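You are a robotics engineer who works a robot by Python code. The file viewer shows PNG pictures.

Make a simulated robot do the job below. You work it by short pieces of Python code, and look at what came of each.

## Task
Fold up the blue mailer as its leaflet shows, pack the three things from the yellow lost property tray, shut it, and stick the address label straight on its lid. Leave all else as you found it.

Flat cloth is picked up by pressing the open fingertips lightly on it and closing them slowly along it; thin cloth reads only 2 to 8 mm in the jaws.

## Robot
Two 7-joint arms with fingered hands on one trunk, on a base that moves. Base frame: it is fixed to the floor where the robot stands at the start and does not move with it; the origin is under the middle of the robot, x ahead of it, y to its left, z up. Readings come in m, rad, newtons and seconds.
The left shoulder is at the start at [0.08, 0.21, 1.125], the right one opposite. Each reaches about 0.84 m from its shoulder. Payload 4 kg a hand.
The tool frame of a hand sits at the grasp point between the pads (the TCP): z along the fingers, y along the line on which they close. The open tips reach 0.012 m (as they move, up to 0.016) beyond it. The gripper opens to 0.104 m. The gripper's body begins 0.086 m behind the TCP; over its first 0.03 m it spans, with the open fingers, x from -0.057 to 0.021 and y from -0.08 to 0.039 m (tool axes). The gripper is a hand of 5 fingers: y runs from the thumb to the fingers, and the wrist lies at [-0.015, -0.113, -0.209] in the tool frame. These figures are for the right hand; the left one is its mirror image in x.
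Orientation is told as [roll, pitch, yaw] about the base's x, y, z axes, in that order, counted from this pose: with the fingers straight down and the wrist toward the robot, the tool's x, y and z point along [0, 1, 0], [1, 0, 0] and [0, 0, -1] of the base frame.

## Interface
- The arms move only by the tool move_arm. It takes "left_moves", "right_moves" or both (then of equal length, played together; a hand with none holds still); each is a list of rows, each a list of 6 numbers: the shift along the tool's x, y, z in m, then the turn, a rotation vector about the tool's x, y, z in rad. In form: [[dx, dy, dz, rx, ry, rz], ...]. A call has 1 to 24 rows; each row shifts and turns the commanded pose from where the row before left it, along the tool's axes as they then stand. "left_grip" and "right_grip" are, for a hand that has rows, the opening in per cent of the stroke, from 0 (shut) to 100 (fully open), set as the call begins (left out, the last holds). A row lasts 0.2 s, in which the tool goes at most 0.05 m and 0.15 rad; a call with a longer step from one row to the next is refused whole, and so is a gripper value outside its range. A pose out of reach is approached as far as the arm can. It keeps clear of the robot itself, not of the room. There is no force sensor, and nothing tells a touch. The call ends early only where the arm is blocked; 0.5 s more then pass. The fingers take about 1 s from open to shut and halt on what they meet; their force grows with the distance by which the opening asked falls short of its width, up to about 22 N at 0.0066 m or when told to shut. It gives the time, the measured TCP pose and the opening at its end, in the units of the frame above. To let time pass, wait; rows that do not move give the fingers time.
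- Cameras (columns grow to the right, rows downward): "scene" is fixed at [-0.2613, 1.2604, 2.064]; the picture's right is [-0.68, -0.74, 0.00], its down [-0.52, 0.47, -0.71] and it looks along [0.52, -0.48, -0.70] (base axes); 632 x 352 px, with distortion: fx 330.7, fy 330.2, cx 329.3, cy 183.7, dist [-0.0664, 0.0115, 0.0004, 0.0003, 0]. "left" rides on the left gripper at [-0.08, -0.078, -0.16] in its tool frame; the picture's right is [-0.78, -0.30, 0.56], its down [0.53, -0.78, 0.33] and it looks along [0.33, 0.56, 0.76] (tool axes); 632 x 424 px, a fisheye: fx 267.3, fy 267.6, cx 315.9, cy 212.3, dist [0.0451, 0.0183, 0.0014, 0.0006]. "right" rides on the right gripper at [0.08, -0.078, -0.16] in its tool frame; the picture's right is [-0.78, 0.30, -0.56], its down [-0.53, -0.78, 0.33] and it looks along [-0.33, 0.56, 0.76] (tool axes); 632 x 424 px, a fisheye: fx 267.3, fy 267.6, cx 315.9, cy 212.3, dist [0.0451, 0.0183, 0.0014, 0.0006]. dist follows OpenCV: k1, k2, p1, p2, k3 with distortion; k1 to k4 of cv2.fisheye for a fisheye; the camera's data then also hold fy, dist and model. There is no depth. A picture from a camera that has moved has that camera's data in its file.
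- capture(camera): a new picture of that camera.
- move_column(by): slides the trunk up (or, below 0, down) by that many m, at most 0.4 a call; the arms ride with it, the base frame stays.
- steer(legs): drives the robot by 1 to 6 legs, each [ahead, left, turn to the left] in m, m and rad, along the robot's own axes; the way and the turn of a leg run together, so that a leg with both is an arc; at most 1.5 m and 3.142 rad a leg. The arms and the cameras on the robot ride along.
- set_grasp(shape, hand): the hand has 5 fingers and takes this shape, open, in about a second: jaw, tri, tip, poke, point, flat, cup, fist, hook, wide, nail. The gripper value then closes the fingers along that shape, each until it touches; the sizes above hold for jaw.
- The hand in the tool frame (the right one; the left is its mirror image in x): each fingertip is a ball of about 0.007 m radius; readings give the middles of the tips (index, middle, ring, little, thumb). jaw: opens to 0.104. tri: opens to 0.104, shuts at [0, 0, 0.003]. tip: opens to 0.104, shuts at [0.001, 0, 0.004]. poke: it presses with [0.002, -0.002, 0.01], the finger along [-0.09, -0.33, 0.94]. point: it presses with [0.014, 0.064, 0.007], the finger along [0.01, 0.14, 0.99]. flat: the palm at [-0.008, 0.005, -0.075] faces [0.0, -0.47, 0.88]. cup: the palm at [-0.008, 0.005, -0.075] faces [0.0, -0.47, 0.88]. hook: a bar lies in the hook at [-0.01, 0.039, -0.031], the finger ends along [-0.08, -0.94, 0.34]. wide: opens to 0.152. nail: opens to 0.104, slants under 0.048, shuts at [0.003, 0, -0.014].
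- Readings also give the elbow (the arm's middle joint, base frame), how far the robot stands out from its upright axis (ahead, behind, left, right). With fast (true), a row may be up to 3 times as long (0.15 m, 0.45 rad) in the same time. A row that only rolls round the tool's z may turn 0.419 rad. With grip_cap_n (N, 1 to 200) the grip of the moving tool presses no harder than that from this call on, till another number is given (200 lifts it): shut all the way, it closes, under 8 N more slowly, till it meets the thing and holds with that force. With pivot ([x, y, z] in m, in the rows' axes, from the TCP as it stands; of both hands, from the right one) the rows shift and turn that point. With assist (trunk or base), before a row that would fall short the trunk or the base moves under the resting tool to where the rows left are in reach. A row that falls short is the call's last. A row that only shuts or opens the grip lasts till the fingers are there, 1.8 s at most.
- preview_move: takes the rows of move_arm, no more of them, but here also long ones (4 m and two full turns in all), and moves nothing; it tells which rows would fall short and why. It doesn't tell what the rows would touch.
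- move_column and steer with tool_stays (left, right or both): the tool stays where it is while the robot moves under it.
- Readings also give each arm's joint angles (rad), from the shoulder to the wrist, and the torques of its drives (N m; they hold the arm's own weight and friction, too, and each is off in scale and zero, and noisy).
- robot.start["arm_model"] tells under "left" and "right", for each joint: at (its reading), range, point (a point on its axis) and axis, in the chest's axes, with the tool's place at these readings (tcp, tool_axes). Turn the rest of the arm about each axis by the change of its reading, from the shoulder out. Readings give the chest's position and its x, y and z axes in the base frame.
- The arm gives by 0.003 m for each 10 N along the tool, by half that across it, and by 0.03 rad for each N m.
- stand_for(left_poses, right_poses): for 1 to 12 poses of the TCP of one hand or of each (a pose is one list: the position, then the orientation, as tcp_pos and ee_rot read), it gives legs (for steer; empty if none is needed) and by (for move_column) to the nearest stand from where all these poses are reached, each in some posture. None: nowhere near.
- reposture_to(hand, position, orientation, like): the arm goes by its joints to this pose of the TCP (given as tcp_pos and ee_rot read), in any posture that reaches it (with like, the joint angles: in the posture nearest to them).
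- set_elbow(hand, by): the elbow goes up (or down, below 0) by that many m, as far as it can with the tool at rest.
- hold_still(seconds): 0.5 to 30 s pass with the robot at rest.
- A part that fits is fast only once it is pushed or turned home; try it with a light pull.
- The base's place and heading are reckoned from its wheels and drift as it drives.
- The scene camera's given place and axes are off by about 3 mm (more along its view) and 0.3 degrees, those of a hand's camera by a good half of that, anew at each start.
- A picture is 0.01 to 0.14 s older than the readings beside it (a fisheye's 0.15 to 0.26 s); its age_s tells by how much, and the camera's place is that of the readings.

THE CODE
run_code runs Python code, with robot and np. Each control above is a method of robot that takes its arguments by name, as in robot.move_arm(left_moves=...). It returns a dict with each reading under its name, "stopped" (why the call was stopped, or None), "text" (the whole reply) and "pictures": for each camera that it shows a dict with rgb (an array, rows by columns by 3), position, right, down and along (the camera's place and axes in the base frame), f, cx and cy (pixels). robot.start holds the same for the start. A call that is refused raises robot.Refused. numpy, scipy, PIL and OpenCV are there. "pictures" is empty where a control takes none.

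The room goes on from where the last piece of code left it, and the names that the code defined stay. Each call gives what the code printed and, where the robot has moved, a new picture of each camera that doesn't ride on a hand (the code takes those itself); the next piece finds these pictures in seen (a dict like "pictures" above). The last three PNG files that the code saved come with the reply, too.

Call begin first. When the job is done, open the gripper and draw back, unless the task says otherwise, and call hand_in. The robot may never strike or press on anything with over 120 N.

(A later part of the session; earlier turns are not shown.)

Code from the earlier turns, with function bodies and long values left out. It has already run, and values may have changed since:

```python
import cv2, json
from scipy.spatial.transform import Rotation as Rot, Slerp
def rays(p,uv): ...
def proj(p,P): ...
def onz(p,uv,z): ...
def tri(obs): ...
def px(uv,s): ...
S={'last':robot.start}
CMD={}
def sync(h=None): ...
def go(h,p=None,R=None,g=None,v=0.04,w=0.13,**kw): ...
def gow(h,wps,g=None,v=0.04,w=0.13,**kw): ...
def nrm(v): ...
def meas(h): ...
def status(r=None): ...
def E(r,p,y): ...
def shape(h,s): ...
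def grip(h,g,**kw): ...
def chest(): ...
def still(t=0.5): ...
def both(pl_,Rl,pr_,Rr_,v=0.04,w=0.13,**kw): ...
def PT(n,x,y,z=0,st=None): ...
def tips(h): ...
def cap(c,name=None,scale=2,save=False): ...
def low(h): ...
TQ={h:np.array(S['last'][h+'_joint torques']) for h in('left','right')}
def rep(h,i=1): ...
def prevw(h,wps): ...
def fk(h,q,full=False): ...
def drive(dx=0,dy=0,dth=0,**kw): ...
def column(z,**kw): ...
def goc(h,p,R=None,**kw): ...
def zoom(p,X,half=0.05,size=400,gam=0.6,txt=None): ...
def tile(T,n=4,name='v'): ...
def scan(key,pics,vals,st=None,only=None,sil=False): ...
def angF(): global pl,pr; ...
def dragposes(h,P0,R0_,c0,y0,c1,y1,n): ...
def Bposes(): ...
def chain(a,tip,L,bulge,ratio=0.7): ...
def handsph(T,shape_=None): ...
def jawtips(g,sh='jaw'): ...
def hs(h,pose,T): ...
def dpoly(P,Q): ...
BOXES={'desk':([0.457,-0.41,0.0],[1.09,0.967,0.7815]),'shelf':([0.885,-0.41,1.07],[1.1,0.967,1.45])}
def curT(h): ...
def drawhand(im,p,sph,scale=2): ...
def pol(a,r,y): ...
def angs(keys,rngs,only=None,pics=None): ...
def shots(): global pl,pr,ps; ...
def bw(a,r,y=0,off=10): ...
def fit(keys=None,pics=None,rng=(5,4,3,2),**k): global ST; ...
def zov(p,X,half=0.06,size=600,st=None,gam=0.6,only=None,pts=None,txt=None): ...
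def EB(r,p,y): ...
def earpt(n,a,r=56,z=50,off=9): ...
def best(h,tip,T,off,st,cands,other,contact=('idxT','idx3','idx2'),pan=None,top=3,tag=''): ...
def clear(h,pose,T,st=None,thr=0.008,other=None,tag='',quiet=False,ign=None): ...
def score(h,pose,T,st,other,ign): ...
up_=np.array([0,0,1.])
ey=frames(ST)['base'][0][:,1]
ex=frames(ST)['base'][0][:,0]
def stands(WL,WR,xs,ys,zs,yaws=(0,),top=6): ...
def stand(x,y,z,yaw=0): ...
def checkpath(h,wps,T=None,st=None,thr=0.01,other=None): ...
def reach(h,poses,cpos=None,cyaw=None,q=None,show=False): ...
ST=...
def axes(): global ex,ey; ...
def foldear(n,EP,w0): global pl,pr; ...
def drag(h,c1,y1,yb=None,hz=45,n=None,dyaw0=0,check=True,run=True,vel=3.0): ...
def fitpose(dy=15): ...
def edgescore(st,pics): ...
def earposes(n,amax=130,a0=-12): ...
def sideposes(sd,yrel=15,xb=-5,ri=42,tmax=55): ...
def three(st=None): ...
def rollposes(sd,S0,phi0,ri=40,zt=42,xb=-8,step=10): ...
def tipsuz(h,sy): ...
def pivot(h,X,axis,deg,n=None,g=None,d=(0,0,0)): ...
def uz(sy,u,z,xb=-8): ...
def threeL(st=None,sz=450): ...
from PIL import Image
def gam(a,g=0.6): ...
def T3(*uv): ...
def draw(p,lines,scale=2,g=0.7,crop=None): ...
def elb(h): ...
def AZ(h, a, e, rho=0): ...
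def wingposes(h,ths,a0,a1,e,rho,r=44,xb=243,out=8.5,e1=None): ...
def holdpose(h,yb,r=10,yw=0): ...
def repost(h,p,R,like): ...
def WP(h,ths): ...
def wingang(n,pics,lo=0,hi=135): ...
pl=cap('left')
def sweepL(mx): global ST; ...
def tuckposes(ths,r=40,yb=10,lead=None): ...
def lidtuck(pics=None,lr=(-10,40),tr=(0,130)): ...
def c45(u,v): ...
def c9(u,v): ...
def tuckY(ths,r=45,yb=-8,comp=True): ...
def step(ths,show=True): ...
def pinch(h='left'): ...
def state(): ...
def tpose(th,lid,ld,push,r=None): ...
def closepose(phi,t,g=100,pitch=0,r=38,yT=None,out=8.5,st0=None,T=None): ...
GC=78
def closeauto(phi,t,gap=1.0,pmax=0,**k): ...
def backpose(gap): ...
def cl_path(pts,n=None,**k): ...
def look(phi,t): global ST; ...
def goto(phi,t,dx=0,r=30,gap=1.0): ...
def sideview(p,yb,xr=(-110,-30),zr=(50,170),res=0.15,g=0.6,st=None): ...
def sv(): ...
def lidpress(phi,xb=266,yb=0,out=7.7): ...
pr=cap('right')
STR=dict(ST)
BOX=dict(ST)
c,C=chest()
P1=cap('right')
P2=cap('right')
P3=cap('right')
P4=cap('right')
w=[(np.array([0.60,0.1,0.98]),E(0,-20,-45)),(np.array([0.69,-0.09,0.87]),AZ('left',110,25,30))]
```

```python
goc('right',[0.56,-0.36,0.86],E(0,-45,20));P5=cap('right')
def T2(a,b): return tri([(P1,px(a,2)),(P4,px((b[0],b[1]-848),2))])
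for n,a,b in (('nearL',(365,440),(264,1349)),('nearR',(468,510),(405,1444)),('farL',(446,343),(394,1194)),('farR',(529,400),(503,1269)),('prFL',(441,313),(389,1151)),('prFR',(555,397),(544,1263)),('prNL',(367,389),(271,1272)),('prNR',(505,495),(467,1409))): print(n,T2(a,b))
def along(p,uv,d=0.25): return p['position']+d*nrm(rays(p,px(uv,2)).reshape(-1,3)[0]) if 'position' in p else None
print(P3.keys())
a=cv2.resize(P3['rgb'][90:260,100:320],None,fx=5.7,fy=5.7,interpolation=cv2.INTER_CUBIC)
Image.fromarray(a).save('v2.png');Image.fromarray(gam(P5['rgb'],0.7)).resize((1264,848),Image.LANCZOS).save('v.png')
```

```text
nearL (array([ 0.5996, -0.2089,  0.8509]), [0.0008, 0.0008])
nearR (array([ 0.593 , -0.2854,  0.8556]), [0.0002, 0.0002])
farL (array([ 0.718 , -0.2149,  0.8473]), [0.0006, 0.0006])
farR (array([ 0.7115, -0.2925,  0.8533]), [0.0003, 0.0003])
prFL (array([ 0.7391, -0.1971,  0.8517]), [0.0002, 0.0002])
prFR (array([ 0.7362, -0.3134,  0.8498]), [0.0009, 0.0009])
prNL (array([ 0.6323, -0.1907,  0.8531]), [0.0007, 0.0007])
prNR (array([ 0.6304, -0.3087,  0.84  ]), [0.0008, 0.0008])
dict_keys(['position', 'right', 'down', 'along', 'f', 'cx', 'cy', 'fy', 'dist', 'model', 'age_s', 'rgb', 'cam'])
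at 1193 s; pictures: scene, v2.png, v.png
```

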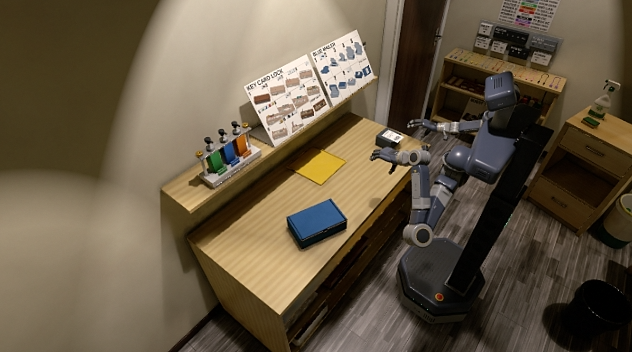

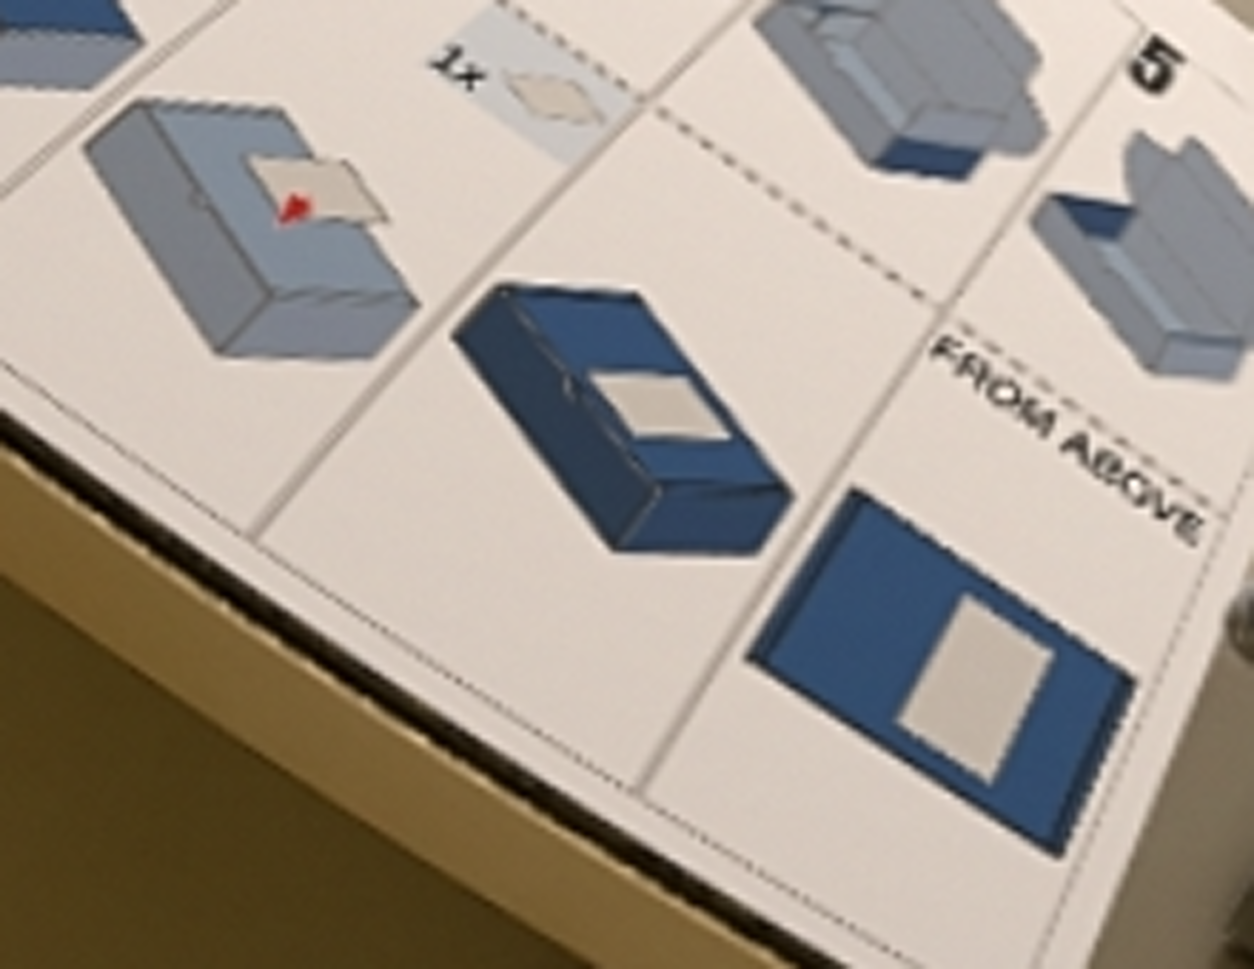

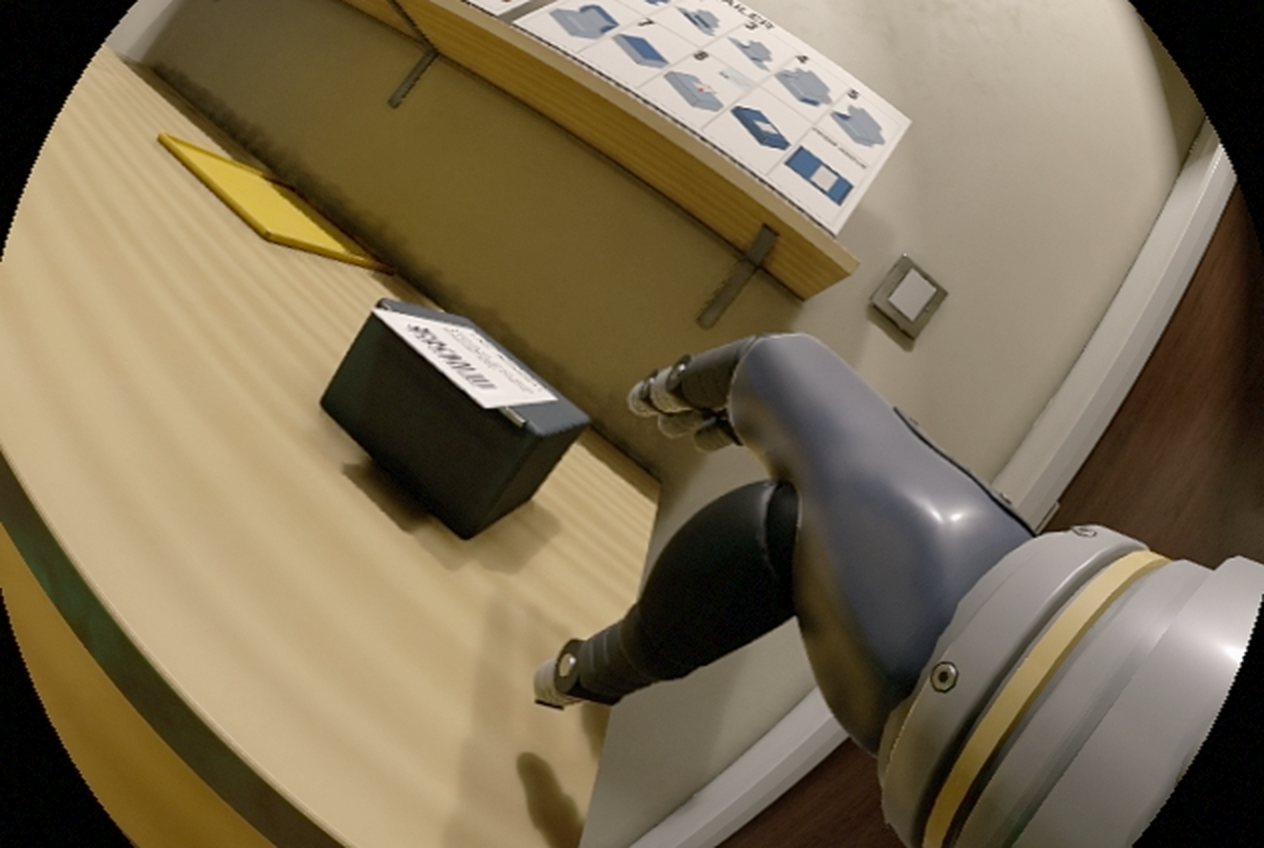

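```python
def c57(u,v): return np.array([(u+0.5)/5.7-0.5+100,(v+0.5)/5.7-0.5+90])
def nrmpt(p,uv):
    d=nrm(np.array(rays(p,np.array([uv]))).reshape(-1,3)[0]);return [d@p['right']/(d@p['along']),d@p['down']/(d@p['along'])]
src=np.float32([nrmpt(P3,c57(*u)) for u in ((855,488),(1135,680),(1062,858),(746,658))]);dst=np.float32([[78,121.5],[78,-121.5],[-78,-121.5],[-78,121.5]])
Hh=cv2.getPerspectiveTransform(src,dst);q=cv2.perspectiveTransform(np.float32([[nrmpt(P3,c57(*u)) for u in ((966,594),(1053,655),(992,786),(896,722))]]),Hh)[0];print(q,q.mean(0))
def T3b(a,b,c): return tri([(P1,px(a,2)),(P4,px((b[0],b[1]-848),2)),(P5,px(c,2))])
LC=[T3b((365,440),(264,1349),(373,311)),T3b((468,510),(405,1444),(484,408)),T3b((529,400),(503,1269),(558,400))];print(LC)
def AZD(h,a,e,rho):
    y0=ST['yaw'];ST['yaw']=0;R=AZ(h,a if h=='right' else -a,e,rho);ST['yaw']=y0;return R
for e in (0,10,20):
    Rl=AZD('right',-4,e,-90);print(e,Rl.round(2).tolist())
    for q0 in ([0.5,0.5,-0.5,1.5,2.0,-0.5,0.],[0.5,0.5,-0.5,1.5,0.,-0.5,-2.],[0.5,0.5,-0.5,1.5,-2.,0.5,0.],[0.5,0.5,-0.5,1.5,1.,-0.8,-2.5]):
        reach('right',[(np.array([0.61,-0.247,0.852]),Rl)],q=np.array(q0),show=True)
print(S['last']['right_joint angles'])
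```

```text
[[ 56.8044  17.9192]
 [ 55.3822 -57.4117]
 [-60.0479 -57.2189]
 [-58.2909  18.9419]] [ -1.538  -19.4424]
[(array([ 0.5977, -0.2099,  0.8557]), [0.0017, 0.0005, 0.0012]), (array([ 0.5927, -0.2851,  0.8562]), [0.0001, 0.0004, 0.0003]), (array([ 0.7092, -0.2922,  0.8558]), [0.0004, 0.0005, 0.0004])]
0 [[-0.07, -0.0, 1.0], [-1.0, -0.0, -0.07], [0.0, -1.0, 0.0]]
[ 0.37  0.06 -0.44  1.78  2.86  0.92  0.09] e 0.081 elbow [ 0.12 -0.22  0.87]
[ 1.11  0.87 -1.88  1.77  0.   -0.92 -2.  ] e 0.000 elbow [ 0.19 -0.43  0.98]
[ 0.63  0.08 -0.71  1.79 -2.86  0.93  0.1 ] e 0.108 elbow [ 0.12 -0.22  0.87]
[ 1.14  0.78 -1.83  1.77 -0.   -0.92 -2.12] e 0.000 elbow [ 0.18 -0.42  0.96]
10 [[-0.07, -0.17, 0.98], [-1.0, 0.01, -0.07], [0.0, -0.98, -0.17]]
[-0.39  0.19  0.4   1.78  2.86  1.21 -0.03] e 0.081 elbow [ 0.15 -0.19  0.87]
[ 0.99  1.03 -1.82  1.77  0.34 -1.03 -2.05] e 0.000 elbow [ 0.23 -0.45  1.02]
[ 1.01  0.97 -1.78  1.77 -2.82  1.05  1.02] e 0.000 elbow [ 0.22 -0.44  1.  ]
[ 1.    1.01 -1.8   1.77  0.33 -1.04 -2.08] e 0.000 elbow [ 0.22 -0.44  1.01]
20 [[-0.07, -0.34, 0.94], [-1.0, 0.02, -0.07], [0.0, -0.94, -0.34]]
[-0.81  0.49  1.02  1.71 -0.27 -1.41  2.83] e 0.000 elbow [ 0.21 -0.11  0.9 ]
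[ 0.9   1.17 -1.76  1.71  0.66 -1.11 -2.13] e 0.000 elbow [ 0.26 -0.45  1.06]
[ 0.89  1.22 -1.81  1.71 -2.46  1.08  1.07] e 0.000 elbow [ 0.27 -0.45  1.07]
[ 0.9   1.15 -1.75  1.71  0.65 -1.12 -2.14] e 0.000 elbow [ 0.26 -0.45  1.05]
[1.571, 1.183, -2.082, 1.506, 0.476, 0.442, 0.595]
at 1193 s; pictures: none, as the robot has not moved
```

```python
BOXES['printer']=([0.622,-0.315,0.78],[0.74,-0.188,0.856])
LN=np.array([0.5952,-0.2475,0.856]);lyaw=-3.6;lu=np.array([np.cos(np.radians(lyaw)),np.sin(np.radians(lyaw)),0])
ST.update(BOX)
w=[(np.array([0.54,-0.30,0.97]),AZD('right',5,25,70)),(np.array([0.54,-0.27,0.96]),AZD('right',0,15,0)),(np.array([0.54,-0.25,0.92]),AZD('right',lyaw,5,-90))]
Rl=AZD('right',lyaw,0,-90);G=LN+lu*(0.012-0.004)
checkpath('right',w+[(G-lu*0.04,Rl),(G,Rl)],T=jawtips(35),thr=0.03);prevw('right',w+[(G-lu*0.04,Rl),(G,Rl)])
go('right',*w[0],g=100);shape('right','tip');grip('right',30);gow('right',w[1:]);status();print(elb('right'),curT('right'))
```

```text
right path {'desk': ('mid1', 16, 39), 'printer': ('midT', 7, 41)}
right right hand would fall short: row 4, 5 (row 4: joint 1, 5 at its end (1 is at the shoulder); short by 0.069 m and 0.087 rad; another posture of the arm reaches the last pose; with assist the robot looks for a place from which the rows are in reach)
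  L [0.4573 0.2418 1.07  ] rpy [  0.1 -19.9 -10.7] err [-0.2  3.4 -0.7] 0.2 jaw 0.0809 q [ 1.56  1.15 -0.95  2.46  1.18 -1.45  0.53]
  R [ 0.5407 -0.2476  0.9229] rpy [  2.8  84.5 178.4] err [0.7 2.4 2.9] 0.9 tip 0.0326 q [ 1.86 -1.02 -1.3   2.15  2.86  1.18 -1.03]
[0.1953 0.0424 1.0155] [[ 0.0002  0.0234  0.0036]
 [-0.0089 -0.0039 -0.0469]
 [-0.025  -0.0073 -0.0557]
 [-0.036  -0.0077 -0.0614]
 [ 0.0001 -0.0241  0.0034]]
at 1204 s; pictures: scene
```

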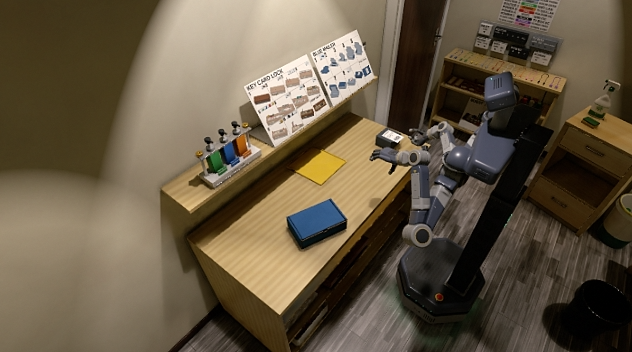

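```python
column(1.27);drive(-0.2,0,0);c,C=chest();print(c)
repost('right',c+[0.54,-0.27,-0.22],AZD('right',lyaw,5,-90),[1.0,1.0,-1.8,1.77,0.3,-1.0,-2.05]);status();print(elb('right'),curT('right')[[0,4]])
```

```text
[-0.1445  0.0233  1.2708]
Traceback (most recent call last):
  File "code197", line 2, in <module>
    repost('right',c+[0.54,-0.27,-0.22],AZD('right',lyaw,5,-90),[1.0,1.0,-1.8,1.77,0.3,-1.0,-2.05]);status();print(elb('right'),curT('right')[[0,4]])
    ~~~~~~^^^^^^^^^^^^^^^^^^^^^^^^^^^^^^^^^^^^^^^^^^^^^^^^^^^^^^^^^^^^^^^^^^^^^^^^^^^^^^^^^^^^^^^^^
  File "code150", line 4, in repost
    r=upd(robot.reposture_to(hand=h,position=[float(v) for v in QZ@np.array(p)],orientation=[float(v) for v in rpy],like=[float(v) for v in like]));sync(h)
          ~~~~~~~~~~~~~~~~~~^^^^^^^^^^^^^^^^^^^^^^^^^^^^^^^^^^^^^^^^^^^^^^^^^^^^^^^^^^^^^^^^^^^^^^^^^^^^^^^^^^^^^^^^^^^^^^^^^^^^^^^^^^^^^^^^^^^^^^
Refused: it found no way there; nothing moved
at 1209 s; pictures: scene
```

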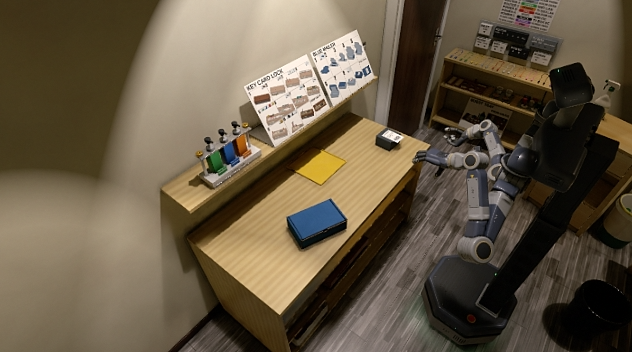

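```python
def fkD(h,q):
    c,C=chest();a,T=fk(h,np.array(q,float),True)[:2];return c+C@a,C@T
print(fkD('right',S['last']['right_joint angles'])[0],meas('right')[0])
c,C=chest()
w=[(c+[0.50,-0.28,-0.22],AZD('right',0,15,0)),(c+[0.50,-0.30,-0.21],AZD('right',5,30,70)),(c+[0.48,-0.30,-0.22],E(0,-20,10))];prevw('right',w)
gow('right',w);status();print(elb('right'))
qa=np.array([1.0,1.0,-1.6,1.77,0.3,-1.1,0.9]);qb=np.array([1.0,1.0,-1.8,1.77,0.3,-1.05,-2.05])
for f in np.linspace(0,1,6): print(fkD('right',qa+(qb-qa)*f)[0])
```

```text
[ 0.3365 -0.2329  1.0257] [ 0.339  -0.2322  1.0236]
right right hand would fall short: row 3 (row 3: joint 2, 5 at its end (1 is at the shoulder); short by 0.011 m and 0.436 rad; another posture of the arm reaches the last pose; with assist the robot looks for a place from which the rows are in reach)
  L [0.2558 0.2555 1.1713] rpy [  0.2 -19.9 -10.8] err [-0.2 -0.5  1. ] 0.2 jaw 0.0809 q [ 1.57  1.15 -0.96  2.46  1.18 -1.45  0.52]
  R [ 0.3456 -0.2768  1.0549] rpy [ 10.3 -40.4  -6.3] err [10.2 -0.   4.1] 24.8 tip 0.0326 q [-1.52 -1.14  1.19  2.09  2.87  0.47 -1.65]
[-0.1336 -0.4653  1.1555]
[ 0.4003 -0.2384  0.9662]
[ 0.39   -0.2533  0.9537]
[ 0.3891 -0.2658  0.9511]
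[ 0.3957 -0.2683  0.9543]
[ 0.4047 -0.2571  0.9573]
[ 0.4095 -0.2338  0.9546]
at 1215 s; pictures: scene
```

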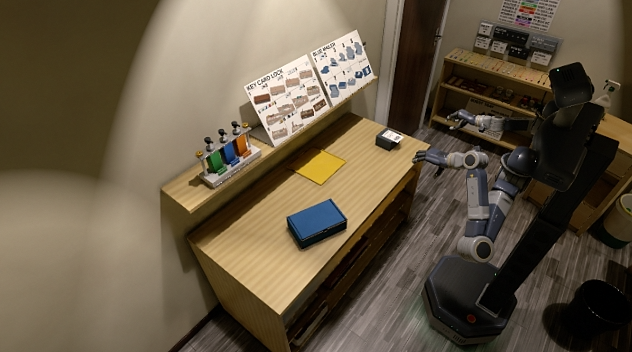

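```python
sync();c,C=chest();done=False
cands=[[1.0,1.0,-1.6,1.9,0.3,-1.1,0.9],[1.0,1.0,-1.2,2.1,0.7,-1.4,0.6],[1.2,1.2,-1.6,2.1,0.5,-0.6,0.9],[0.8,0.6,-0.9,2.0,0.6,-1.5,0.6],[0.5,0.3,-0.5,2.0,0.5,-1.2,0.4],[1.5,1.1,-1.9,2.0,0.5,0.4,0.6],[1.5,0.3,-1.3,2.0,2.0,-0.5,-0.8]]
for q in cands:
    p,R=fkD('right',q)
    if p[0]>0.43 or p[2]<0.88: print('skip',p);continue
    try:
        repost('right',p,R,q);print('ok',q);done=True;break
    except robot.Refused as e: print(p,e)
status();print(elb('right'))
```

```text
ok [1.0, 1.0, -1.6, 1.9, 0.3, -1.1, 0.9]
  L [0.2564 0.2556 1.1713] rpy [  0.2 -19.9 -10.8] err [0.5 0.1 0. ] 0.0 jaw 0.0809 q [ 1.56  1.15 -0.94  2.46  1.19 -1.45  0.52]
  R [ 0.3858 -0.1935  0.9969] rpy [ -1.8 -16.3   0.4] err [0. 0. 0.] 0.0 tip 0.0326 q [ 1.01  0.95 -1.56  1.91  0.29 -1.12  0.84]
[ 0.0144 -0.418   1.0969]
at 1221 s; pictures: scene
```

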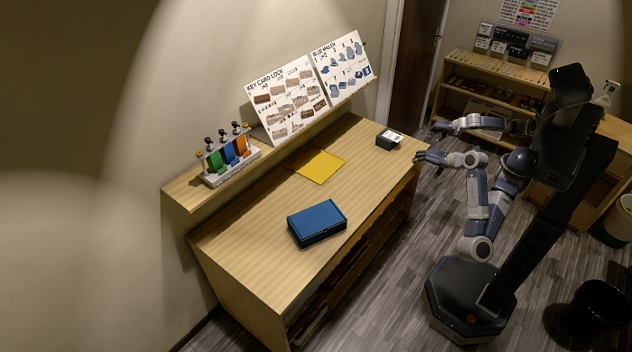

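```python
c,C=chest()
try:
    repost('right',c+[0.54,-0.24,-0.27],AZD('right',lyaw,10,-90),[1.0,1.0,-1.8,1.77,0.3,-1.05,-2.05])
except robot.Refused as e: print(e)
status();print(elb('right'))
for cz in (1.12,1.17,1.22):
  for cx in (0.0,0.06):
    print(cx,cz,end=' ');reach('right',[(G,Rl)],[cx,0.02,cz],-4,q=np.array(S['last']['right_joint angles']),show=True)
```

```text
L [0.2563 0.2556 1.1712] rpy [  0.1 -19.9 -10.8] err [ 0.4  0.1 -0.1] 0.1 jaw 0.0809 q [ 1.57  1.15 -0.95  2.46  1.19 -1.45  0.52]
  R [ 0.3961 -0.2182  1.0003] rpy [  0.5  79.9 176.9] err [0. 0. 0.] 0.0 tip 0.0326 q [ 0.98  1.1  -1.74  1.91  0.42 -1.18 -2.05]
[ 0.0375 -0.4366  1.1346]
0.0 1.12 [ 0.94  1.17 -1.8   1.7   0.28 -0.9  -1.93] e 0.000 elbow [ 0.19 -0.44  1.01]
0.06 1.12 [ 1.1   1.15 -1.91  1.92  0.17 -0.97 -1.87] e 0.000 elbow [ 0.21 -0.46  1.  ]
0.0 1.17 [ 0.95  1.03 -1.83  1.6   0.14 -0.82 -1.93] e 0.000 elbow [ 0.18 -0.43  1.02]
0.06 1.17 [ 1.13  1.02 -1.98  1.81  0.02 -0.89 -1.86] e 0.000 elbow [ 0.2  -0.44  1.02]
0.0 1.22 [ 0.95  0.9  -1.84  1.47  0.01 -0.73 -1.92] e 0.000 elbow [ 0.17 -0.41  1.04]
0.06 1.22 [ 1.15  0.89 -2.03  1.68 -0.12 -0.79 -1.84] e 0.000 elbow [ 0.19 -0.43  1.04]
at 1225 s; pictures: scene
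```

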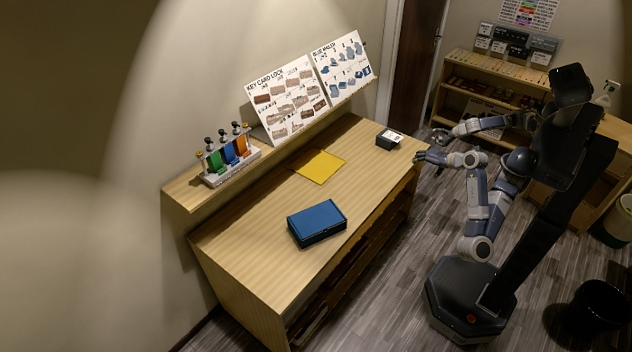

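```python
go('right',CMD['right'][0]+[-0.02,0,0.04])
stand(-0.005,0.0,1.13,-4.2);status()
prevw('right',[(G-lu*0.04,Rl),(G,Rl)])
goc('right',G-lu*0.06+up_*0.045,AZD('right',lyaw,8,-90));Q1=cap('right')
goc('right',G-lu*0.035,Rl);Q2=cap('right');status();print(elb('right'),tips('right')[[0,4]])
Image.fromarray(np.vstack([draw(p,[([l[0] for l in LC],(255,0,0))],g=0.8) for p in (Q1,Q2)])).save('v.png')
```

```text
chest [-0.0037  0.0001  1.1308] -4.0
  L [0.3958 0.2332 1.031 ] rpy [  0.1 -19.9 -10.4] err [0. 0. 0.] 0.0 jaw 0.0809 q [ 1.56  1.14 -0.95  2.46  1.18 -1.45  0.52]
  R [ 0.5169 -0.2381  0.898 ] rpy [  0.2  80.  176.5] err [0. 0. 0.] 0.0 tip 0.0326 q [ 1.    1.16 -1.68  2.03  0.5  -1.28 -2.04]
right every row is in reach
  L [0.3951 0.2347 1.0299] rpy [  0.1 -19.9 -10.4] err [-0.7  1.5 -1.1] 0.0 jaw 0.0809 q [ 1.57  1.14 -0.96  2.46  1.18 -1.45  0.52]
  R [ 0.5681 -0.247   0.8569] rpy [-124.7   89.8   52. ] err [-0.1 -1.2  0.9] 0.3 tip 0.0326 q [ 1.    1.02 -1.79  1.81  0.16 -1.   -1.98]
[ 0.1684 -0.4516  0.9751] [[ 0.5718 -0.2473  0.8335]
 [ 0.5715 -0.2473  0.881 ]]
at 1233 s; pictures: scene, v.png
```

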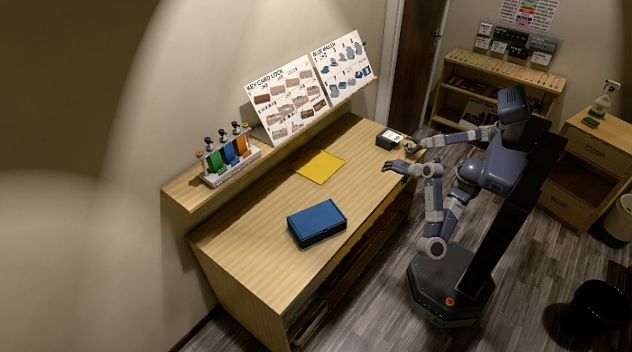

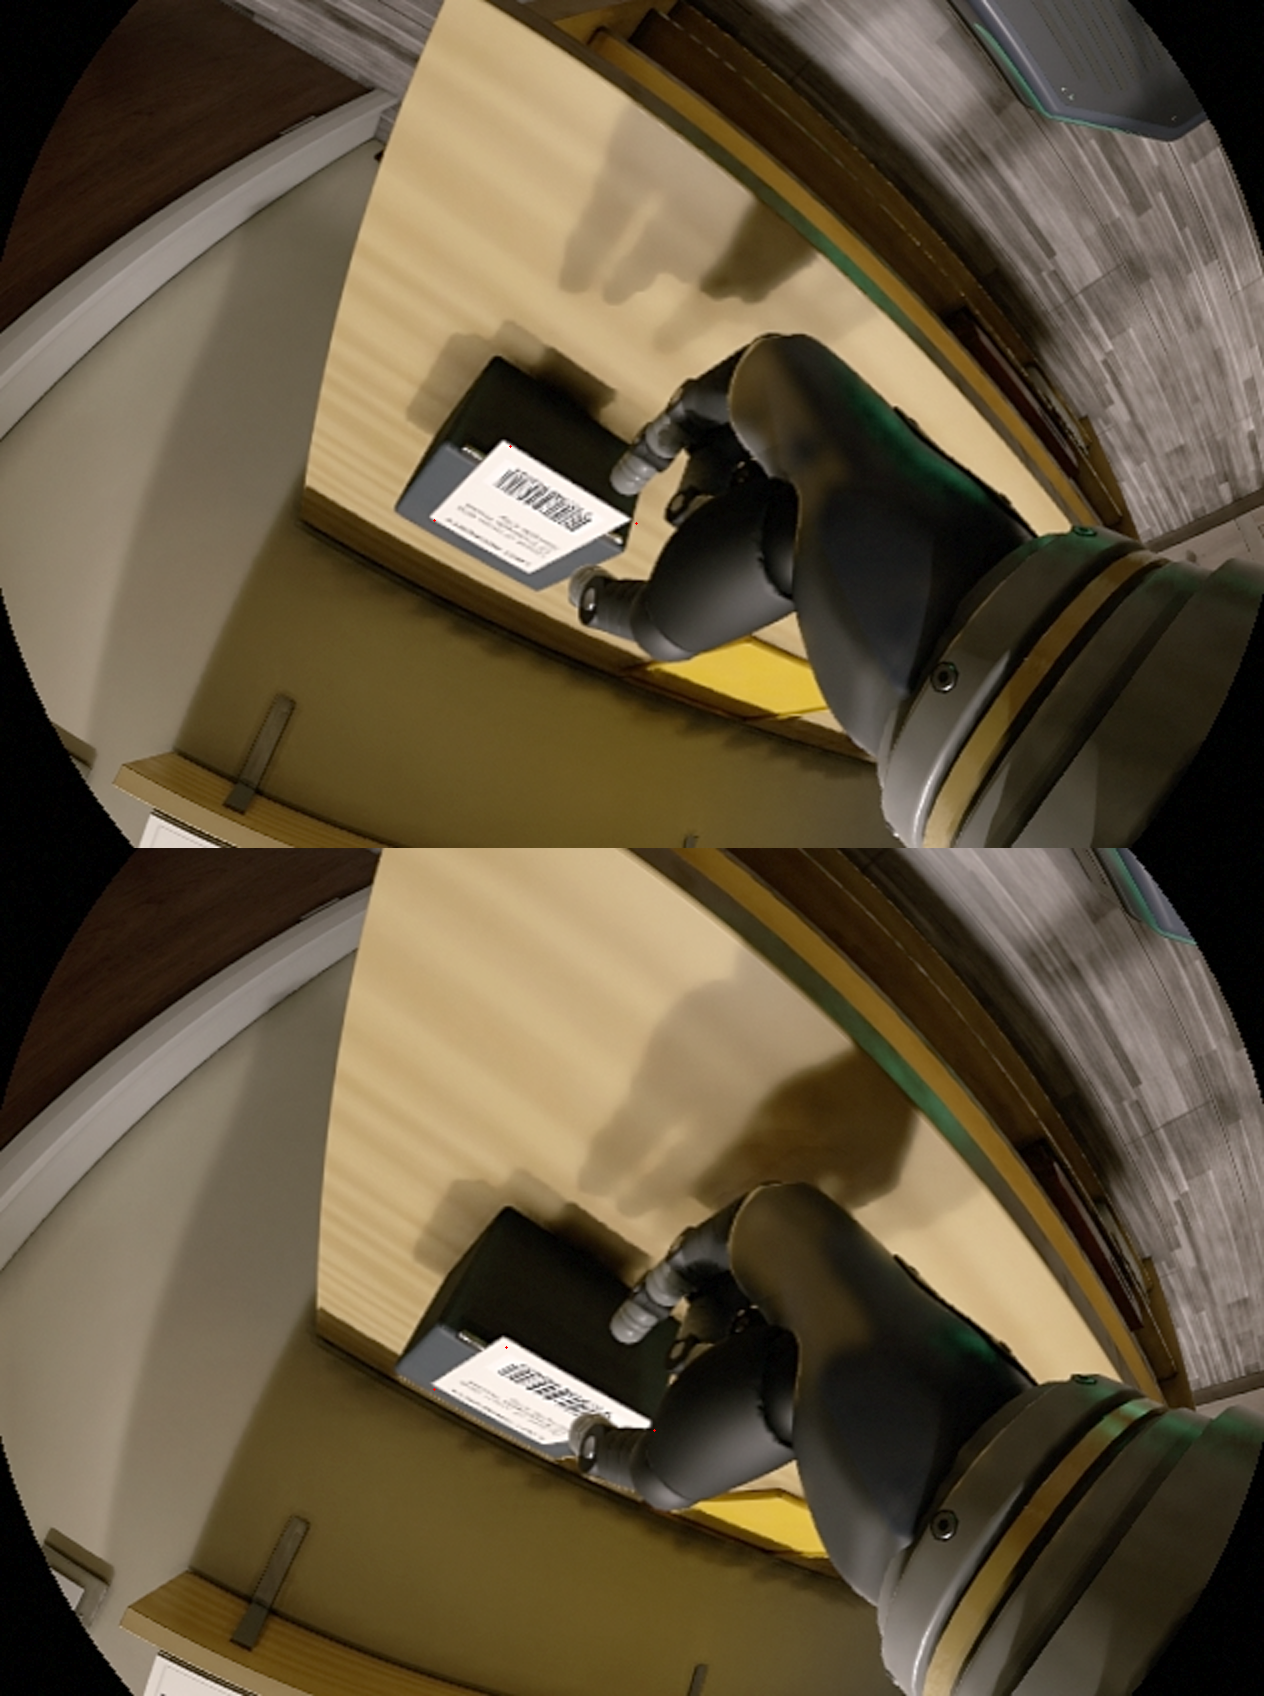

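```python
from scipy.optimize import least_squares
def labpts(L,W,n=24):
    s=(np.arange(n)+0.5)/n*0.92+0.04;P=[];N=[]
    for t in s:
        P+=[(t*L,W/2,0),(t*L,-W/2,0),(0,(t-0.5)*W,0),(L,(t-0.5)*W,0)];N+=[(0,1,0),(0,-1,0),(-1,0,0),(1,0,0)]
    return np.array(P),np.array(N,float)
def labT(v): return np.array(v[:3]),Rot.from_euler('xyz',v[3:6],degrees=True).as_matrix()
def labfit(pics,v,free=(0,1,2,3,4,5),rng=(8,5,3,2),thr=35,verbose=True):
    v=np.array(v,float);free=list(free);sc=np.array([1e-3]*3+[1.]*3+[1e-3]*2)
    def pts(v):
        P,N=labpts(v[6],v[7]);t,R=labT(v);return t+P@R.T,t+(P+N*0.001)@R.T
    for r in rng:
        obs=[];X,X2=pts(v)
        for p in pics:
            g=cv2.GaussianBlur(p['rgb'].astype(np.float32).min(-1),(0,0),0.7);uv=proj(p,X)
            P,N=labpts(v[6],v[7]);t,R=labT(v);tn=proj(p,t+(P+N[:,[1,0,2]]*0.001)@R.T)-uv;nv=tn[:,::-1]*[1,-1];nv/=np.linalg.norm(nv,axis=1)[:,None];nv*=np.sign((nv*(proj(p,X2)-uv)).sum(1))[:,None]
            s=np.arange(-r-1,r+1.01,0.25);Gd=(uv[:,None]+s[None,:,None]*nv[:,None]).astype(np.float32);pf=cv2.remap(g,Gd[...,0],Gd[...,1],cv2.INTER_LINEAR)
            d=pf[:,:-8]-pf[:,8:];k=d.argmax(1);top=np.percentile(pf.max(1),80)
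            ins=np.array([pf[i,max(k[i]-2,0)] for i in range(len(k))])
            ok=(d.max(1)>thr)&(k>0)&(k<d.shape[1]-1)&(ins>0.75*top)
            obs.append((p,np.where(ok)[0],uv+s[k+4][:,None]*nv,nv))
        def f(x):
            w=v.copy();w[free]=x*sc[free];X,_=pts(w)
            return np.concatenate([((proj(p,X[i])-u[i])*n[i]).sum(1) for p,i,u,n in obs if len(i)]+[(x-v[free]/sc[free])*0.01])
        s_=least_squares(f,v[free]/sc[free],loss='soft_l1',f_scale=0.3);v[free]=s_.x*sc[free]
    if verbose: print('label',v[:3].round(4),v[3:6].round(1),v[6:].round(4),'n',[np.bincount(o[1]%4,minlength=4).tolist() for o in obs],'med %.2f'%np.median(np.abs(s_.fun)))
    return v
def labshow(p,v,half=0.08,size=600,g=0.8):
    P,N=labpts(v[6],v[7],12);t,R=labT(v);q=dict(p);im=cv2.resize(p['rgb'],None,fx=1,fy=1)
    return zov(p,t+R@[v[6]/2,0,0],half,size,gam=g,only=[],pts=t+P@R.T)
LV=labfit([P1,P4,P5],[*LN,0,0,lyaw,0.1167,0.0754],free=range(8))
LV2=labfit([Q1,Q2],[LV[0],LV[1]-0.003,LV[2]-0.003,*LV[3:]],free=(0,1,2,5))
LV3=labfit([Q1,Q2],LV2)
```

```text
label [ 0.5944 -0.2473  0.8566] [ 0.3 -0.4 -3.3] [0.1134 0.0761] n [[24, 24, 24, 24], [24, 24, 24, 24], [24, 24, 24, 24]] med 0.27
label [ 0.597  -0.2505  0.8536] [ 0.3 -0.4 -3.4] [0.1134 0.0761] n [[24, 24, 24, 24], [12, 24, 18, 24]] med 0.33
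label [ 0.6013 -0.2492  0.8506] [ 0.9 -1.7 -3.9] [0.1134 0.0761] n [[24, 24, 24, 24], [13, 24, 24, 24]] med 0.47
at 1233 s; pictures: none, as the robot has not moved
```

```python
LV=np.array([0.598,-0.2503,0.8535,0.3,-0.4,-3.4,0.114,0.0762]);LN=LV[:3].copy();G=LN+lu*(0.013-0.0035)+up_*0.0003
go('right',G-lu*0.015,Rl,v=0.01);goc('right',G,Rl,v=0.006);TQ['right']=np.array(S['last']['right_joint torques']);Q3=cap('right');print(tips('right')[[0,4]])
grip('right',12);grip('right',0);rep('right',0);print(S['last']['right_finger_gap'],curT('right')[[0,4]]);Q4=cap('right')
X=LN+lu*0.04;tile([zoom(Q3,X,0.07,600,0.7),zoom(Q4,X,0.07,600,0.7)],2);v4=labfit([Q4],LV)
```

```text
[[ 0.6127 -0.253   0.83  ]
 [ 0.6128 -0.2527  0.8775]]
r cmd [ 0.6075 -0.2509  0.8538] err [ 0.1 -2.3 -0.4] tipz [850.7 857.2 861.1 862.1 860.3] F [-2.3 -0.1  1.3]
0.0009 [[ 0.0022  0.0027  0.0035]
 [ 0.0003 -0.0069  0.0022]]
label [ 0.5899 -0.2497  0.8539] [ 0.  -0.5 -3.5] [0.114  0.0762] n [[9, 24, 5, 24]] med 0.01
at 1238 s; pictures: scene, v.png
```

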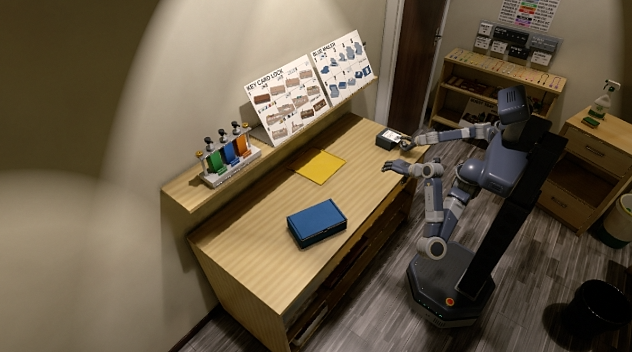

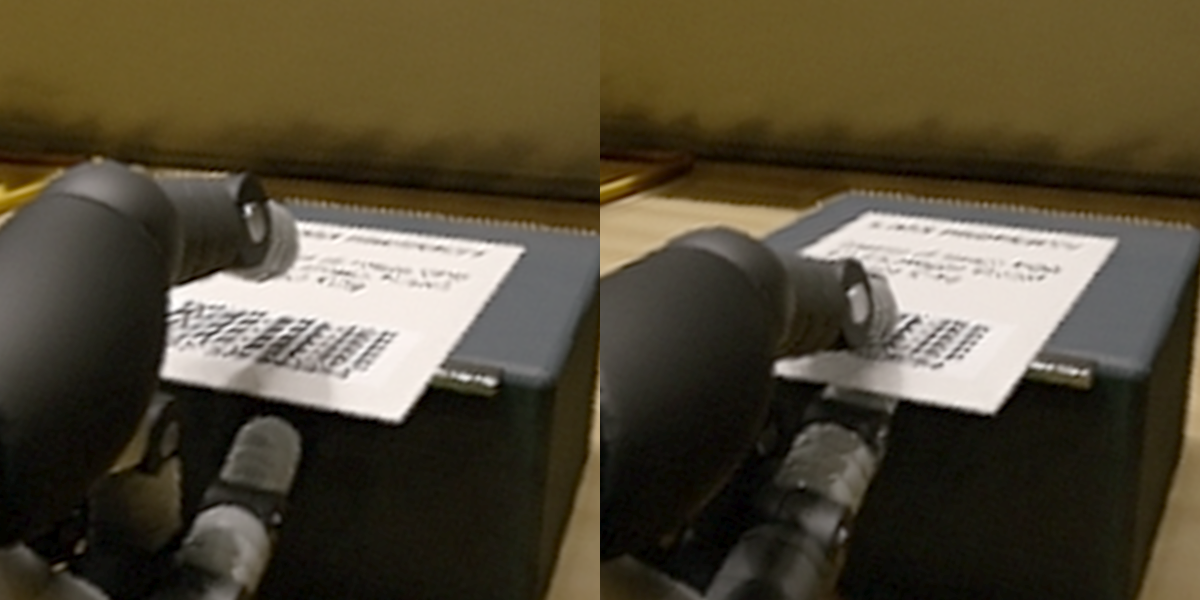

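```python
go('right',G-lu*0.006+up_*0.002,v=0.002);rep('right',0);Q5=cap('right')
go('right',G-lu*0.016+up_*0.006,v=0.002);rep('right',0);print(S['last']['right_finger_gap'],curT('right')[[0,4]]);Q6=cap('right')
tile([zoom(Q5,X,0.08,600,0.7),zoom(Q6,X,0.08,600,0.7)],2)
```

```text
r cmd [ 0.6015 -0.2505  0.8558] err [ 1.4 -1.4 -0.4] tipz [852.7 859.1 860.3 861.2 862. ] F [-0.7 -0.1  1. ]
r cmd [ 0.5915 -0.2499  0.8598] err [-0.  -1.1 -0.6] tipz [856.5 862.9 863.5 865.  865.8] F [ 3.  -0.9 -0.9]
0.0003 [[ 0.0022  0.0027  0.0035]
 [-0.0005 -0.0066  0.0021]]
at 1241 s; pictures: scene, v.png
```

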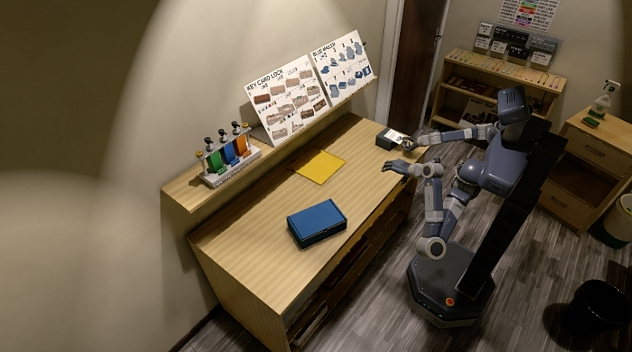

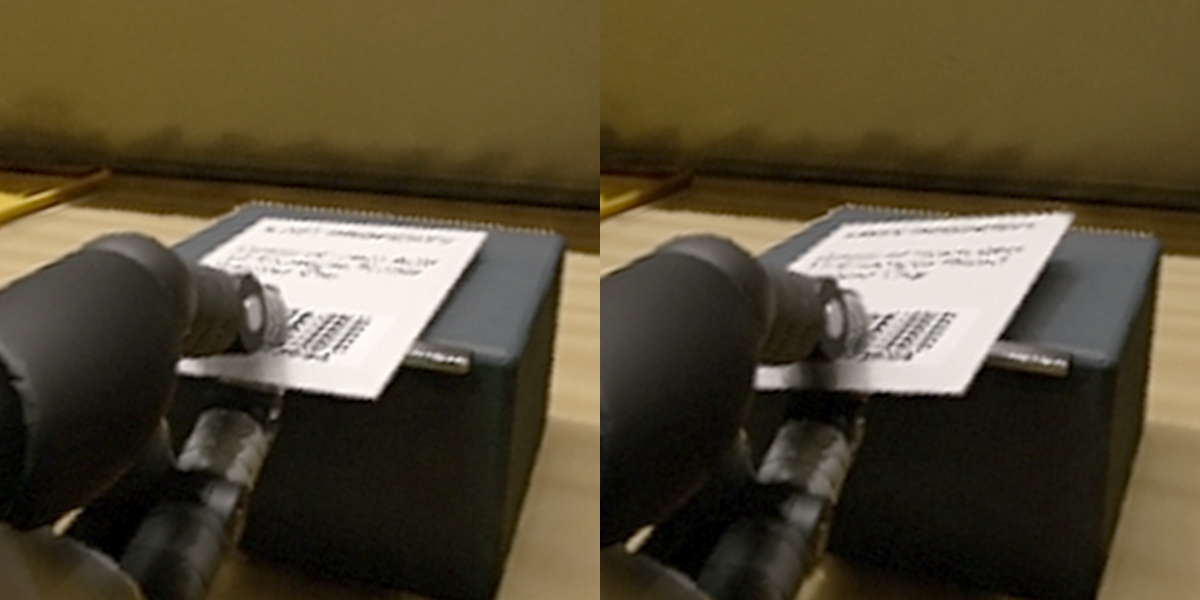

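```python
go('right',G-lu*0.018+up_*0.016,v=0.003);Q7=cap('right');print(curT('right')[[0,4]])
go('right',G-lu*0.018+up_*0.03,v=0.003);still(1);Q8=cap('right');print(S['last']['right_finger_gap'],curT('right')[[0,4]])
w=[(np.array([0.56,0.06,1.0]),AZD('left',-55,35,40))];prevw('left',w);checkpath('left',w,thr=0.03)
go('left',*w[0]);pl=cap('left')
X=LN+lu*0.04+up_*0.02;tile([zoom(Q7,X,0.08,600,0.7),zoom(Q8,X,0.08,600,0.7),zoom(pl,X,0.1,600,0.7),cv2.resize(pl['rgb'],(600,600))],2)
```

```text
[[ 0.0022  0.0027  0.0035]
 [-0.0005 -0.0066  0.0021]]
0.0 [[ 0.0018  0.003   0.0034]
 [-0.0001 -0.0042  0.0027]]
left every row is in reach
left path {}
at 1247 s; pictures: scene, v.png
```

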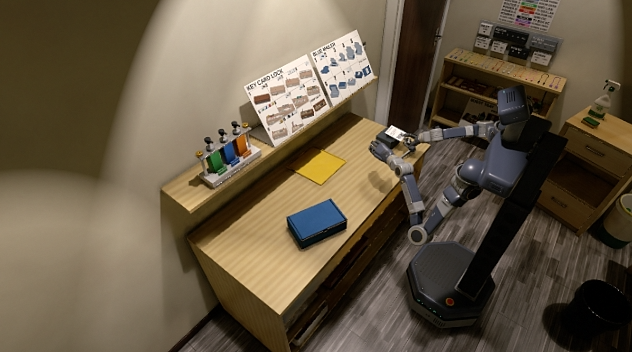

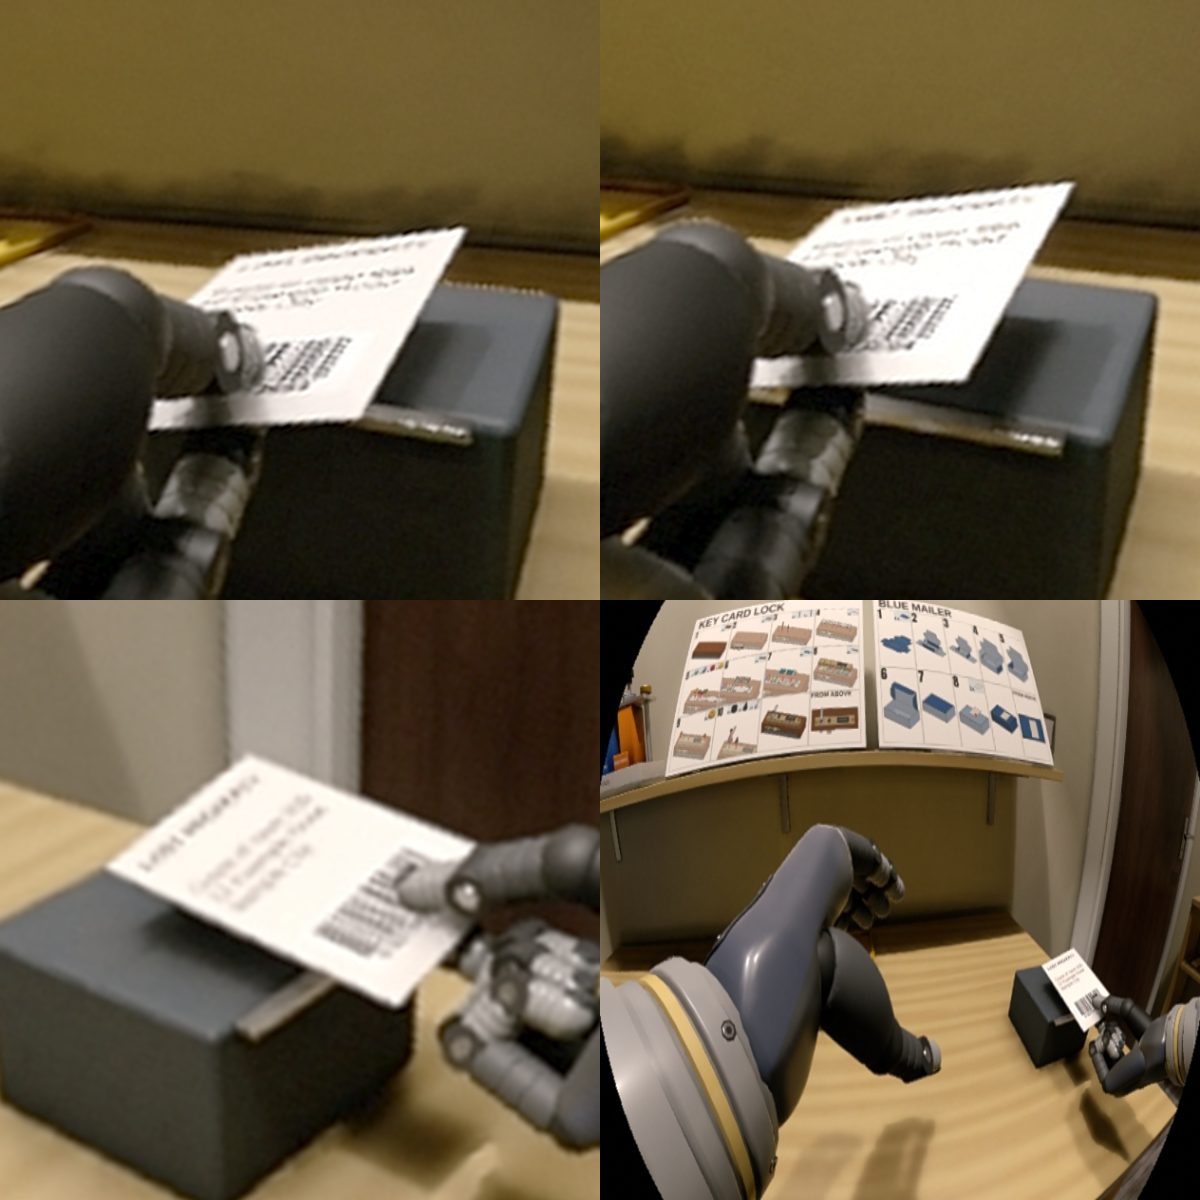

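```python
t=tips('right');pc=(t[0]+t[4])/2;pr=cap('right')
best=None
for ro in (-12,-18,-24):
  for pi in (0,-5):
    v=labfit([pr,pl],[*(pc-lu*0.016),ro,pi,-3.4,0.114,0.0762],rng=(12,8,5,3,2))
LH=v
def inhand(v,h='right'):
    t,R=labT(v);p,Q=meas(h);return Q.T@(t-p),Q.T@R
def labov(p,v,half=0.08,size=600):
    P,N=labpts(v[6],v[7],8);t,R=labT(v);return zov(p,t+R@[v[6]/2,0,0],half,size,st=False,gam=0.8,pts=t+P@R.T)
print(inhand(LH),labT(LH)[1].T@(pc-LH[:3]));tile([labov(pr,LH),labov(pl,LH)],2)
```

```text
label [ 0.5766 -0.2522  0.8815] [-12.6  -5.1  -1.9] [0.114  0.0762] n [[9, 22, 0, 21], [24, 20, 9, 24]] med 0.33
label [ 0.5766 -0.2522  0.8816] [-12.5  -5.1  -1.9] [0.114  0.0762] n [[9, 22, 0, 21], [24, 20, 9, 24]] med 0.34
label [ 0.5764 -0.2523  0.8817] [-12.5  -5.   -1.8] [0.114  0.0762] n [[9, 22, 0, 21], [24, 20, 9, 24]] med 0.33
label [ 0.5765 -0.2522  0.8817] [-12.5  -4.9  -1.9] [0.114  0.0762] n [[9, 22, 0, 21], [24, 20, 9, 24]] med 0.33
label [ 0.5765 -0.2522  0.8816] [-12.5  -5.   -1.9] [0.114  0.0762] n [[9, 22, 0, 21], [24, 20, 9, 24]] med 0.32
label [ 0.5767 -0.2522  0.8817] [-12.5  -4.9  -1.9] [0.114  0.0762] n [[9, 22, 0, 21], [24, 20, 8, 24]] med 0.32
(array([ 0.0004,  0.0024, -0.0144]), array([[-0.0343, -0.9771, -0.2101],
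       [-0.0928,  0.2124, -0.9728],
       [ 0.9951, -0.0139, -0.0979]])) [ 0.0177 -0.0013  0.0011]
at 1247 s; pictures: v.png
```

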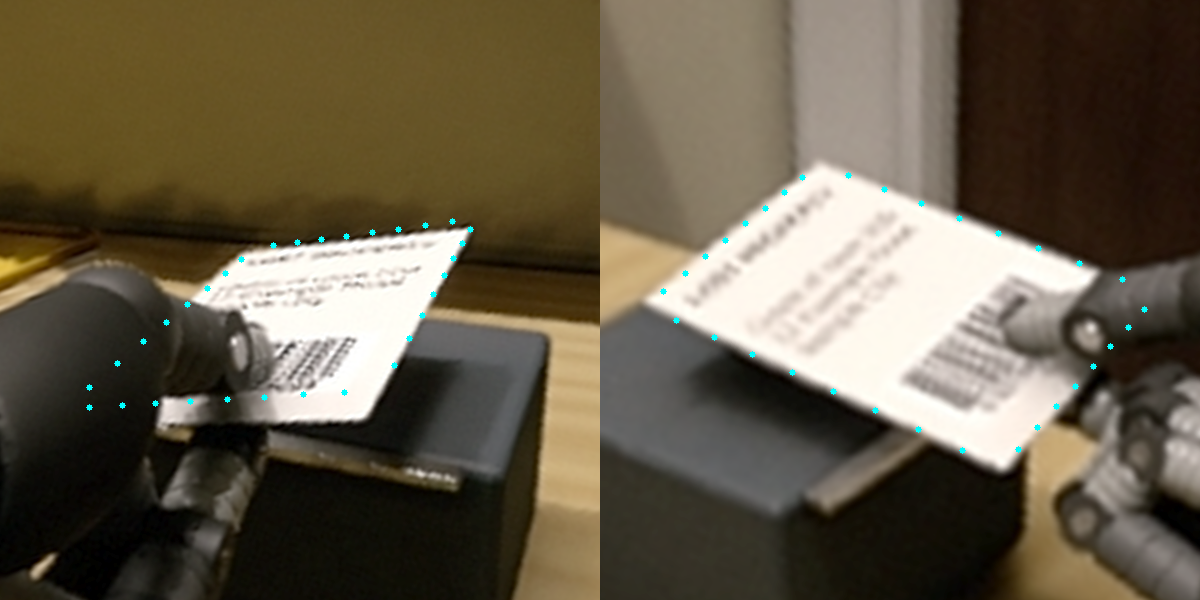

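```python
v0=LH.copy();v0[2]-=0.005;v0[4]-=2
vr=labfit([pr],v0,rng=(8,5,3,2,2));vl=labfit([pl],LH);vb=labfit([pr,pl],vr)
for v in (vr,vl,vb): print(labT(v)[1].T@(pc-v[:3]))
tile([labov(pr,vr),labov(pl,vr),labov(pr,vb),labov(pl,vb)],2)
```

```text
label [ 0.5695 -0.2508  0.8797] [-11.1  -5.8  -2.2] [0.114  0.0762] n [[8, 24, 6, 24]] med 0.06
label [ 0.5731 -0.2468  0.8845] [-11.8  -5.6  -2. ] [0.114  0.0762] n [[24, 20, 10, 24]] med 0.02
label [ 0.5766 -0.2523  0.8817] [-12.5  -4.9  -1.8] [0.114  0.0762] n [[9, 22, 0, 21], [24, 20, 9, 24]] med 0.29
[ 0.025  -0.0025  0.0019]
[ 0.0211 -0.0057 -0.0032]
[ 0.0177 -0.0013  0.0011]
at 1247 s; pictures: v.png
```

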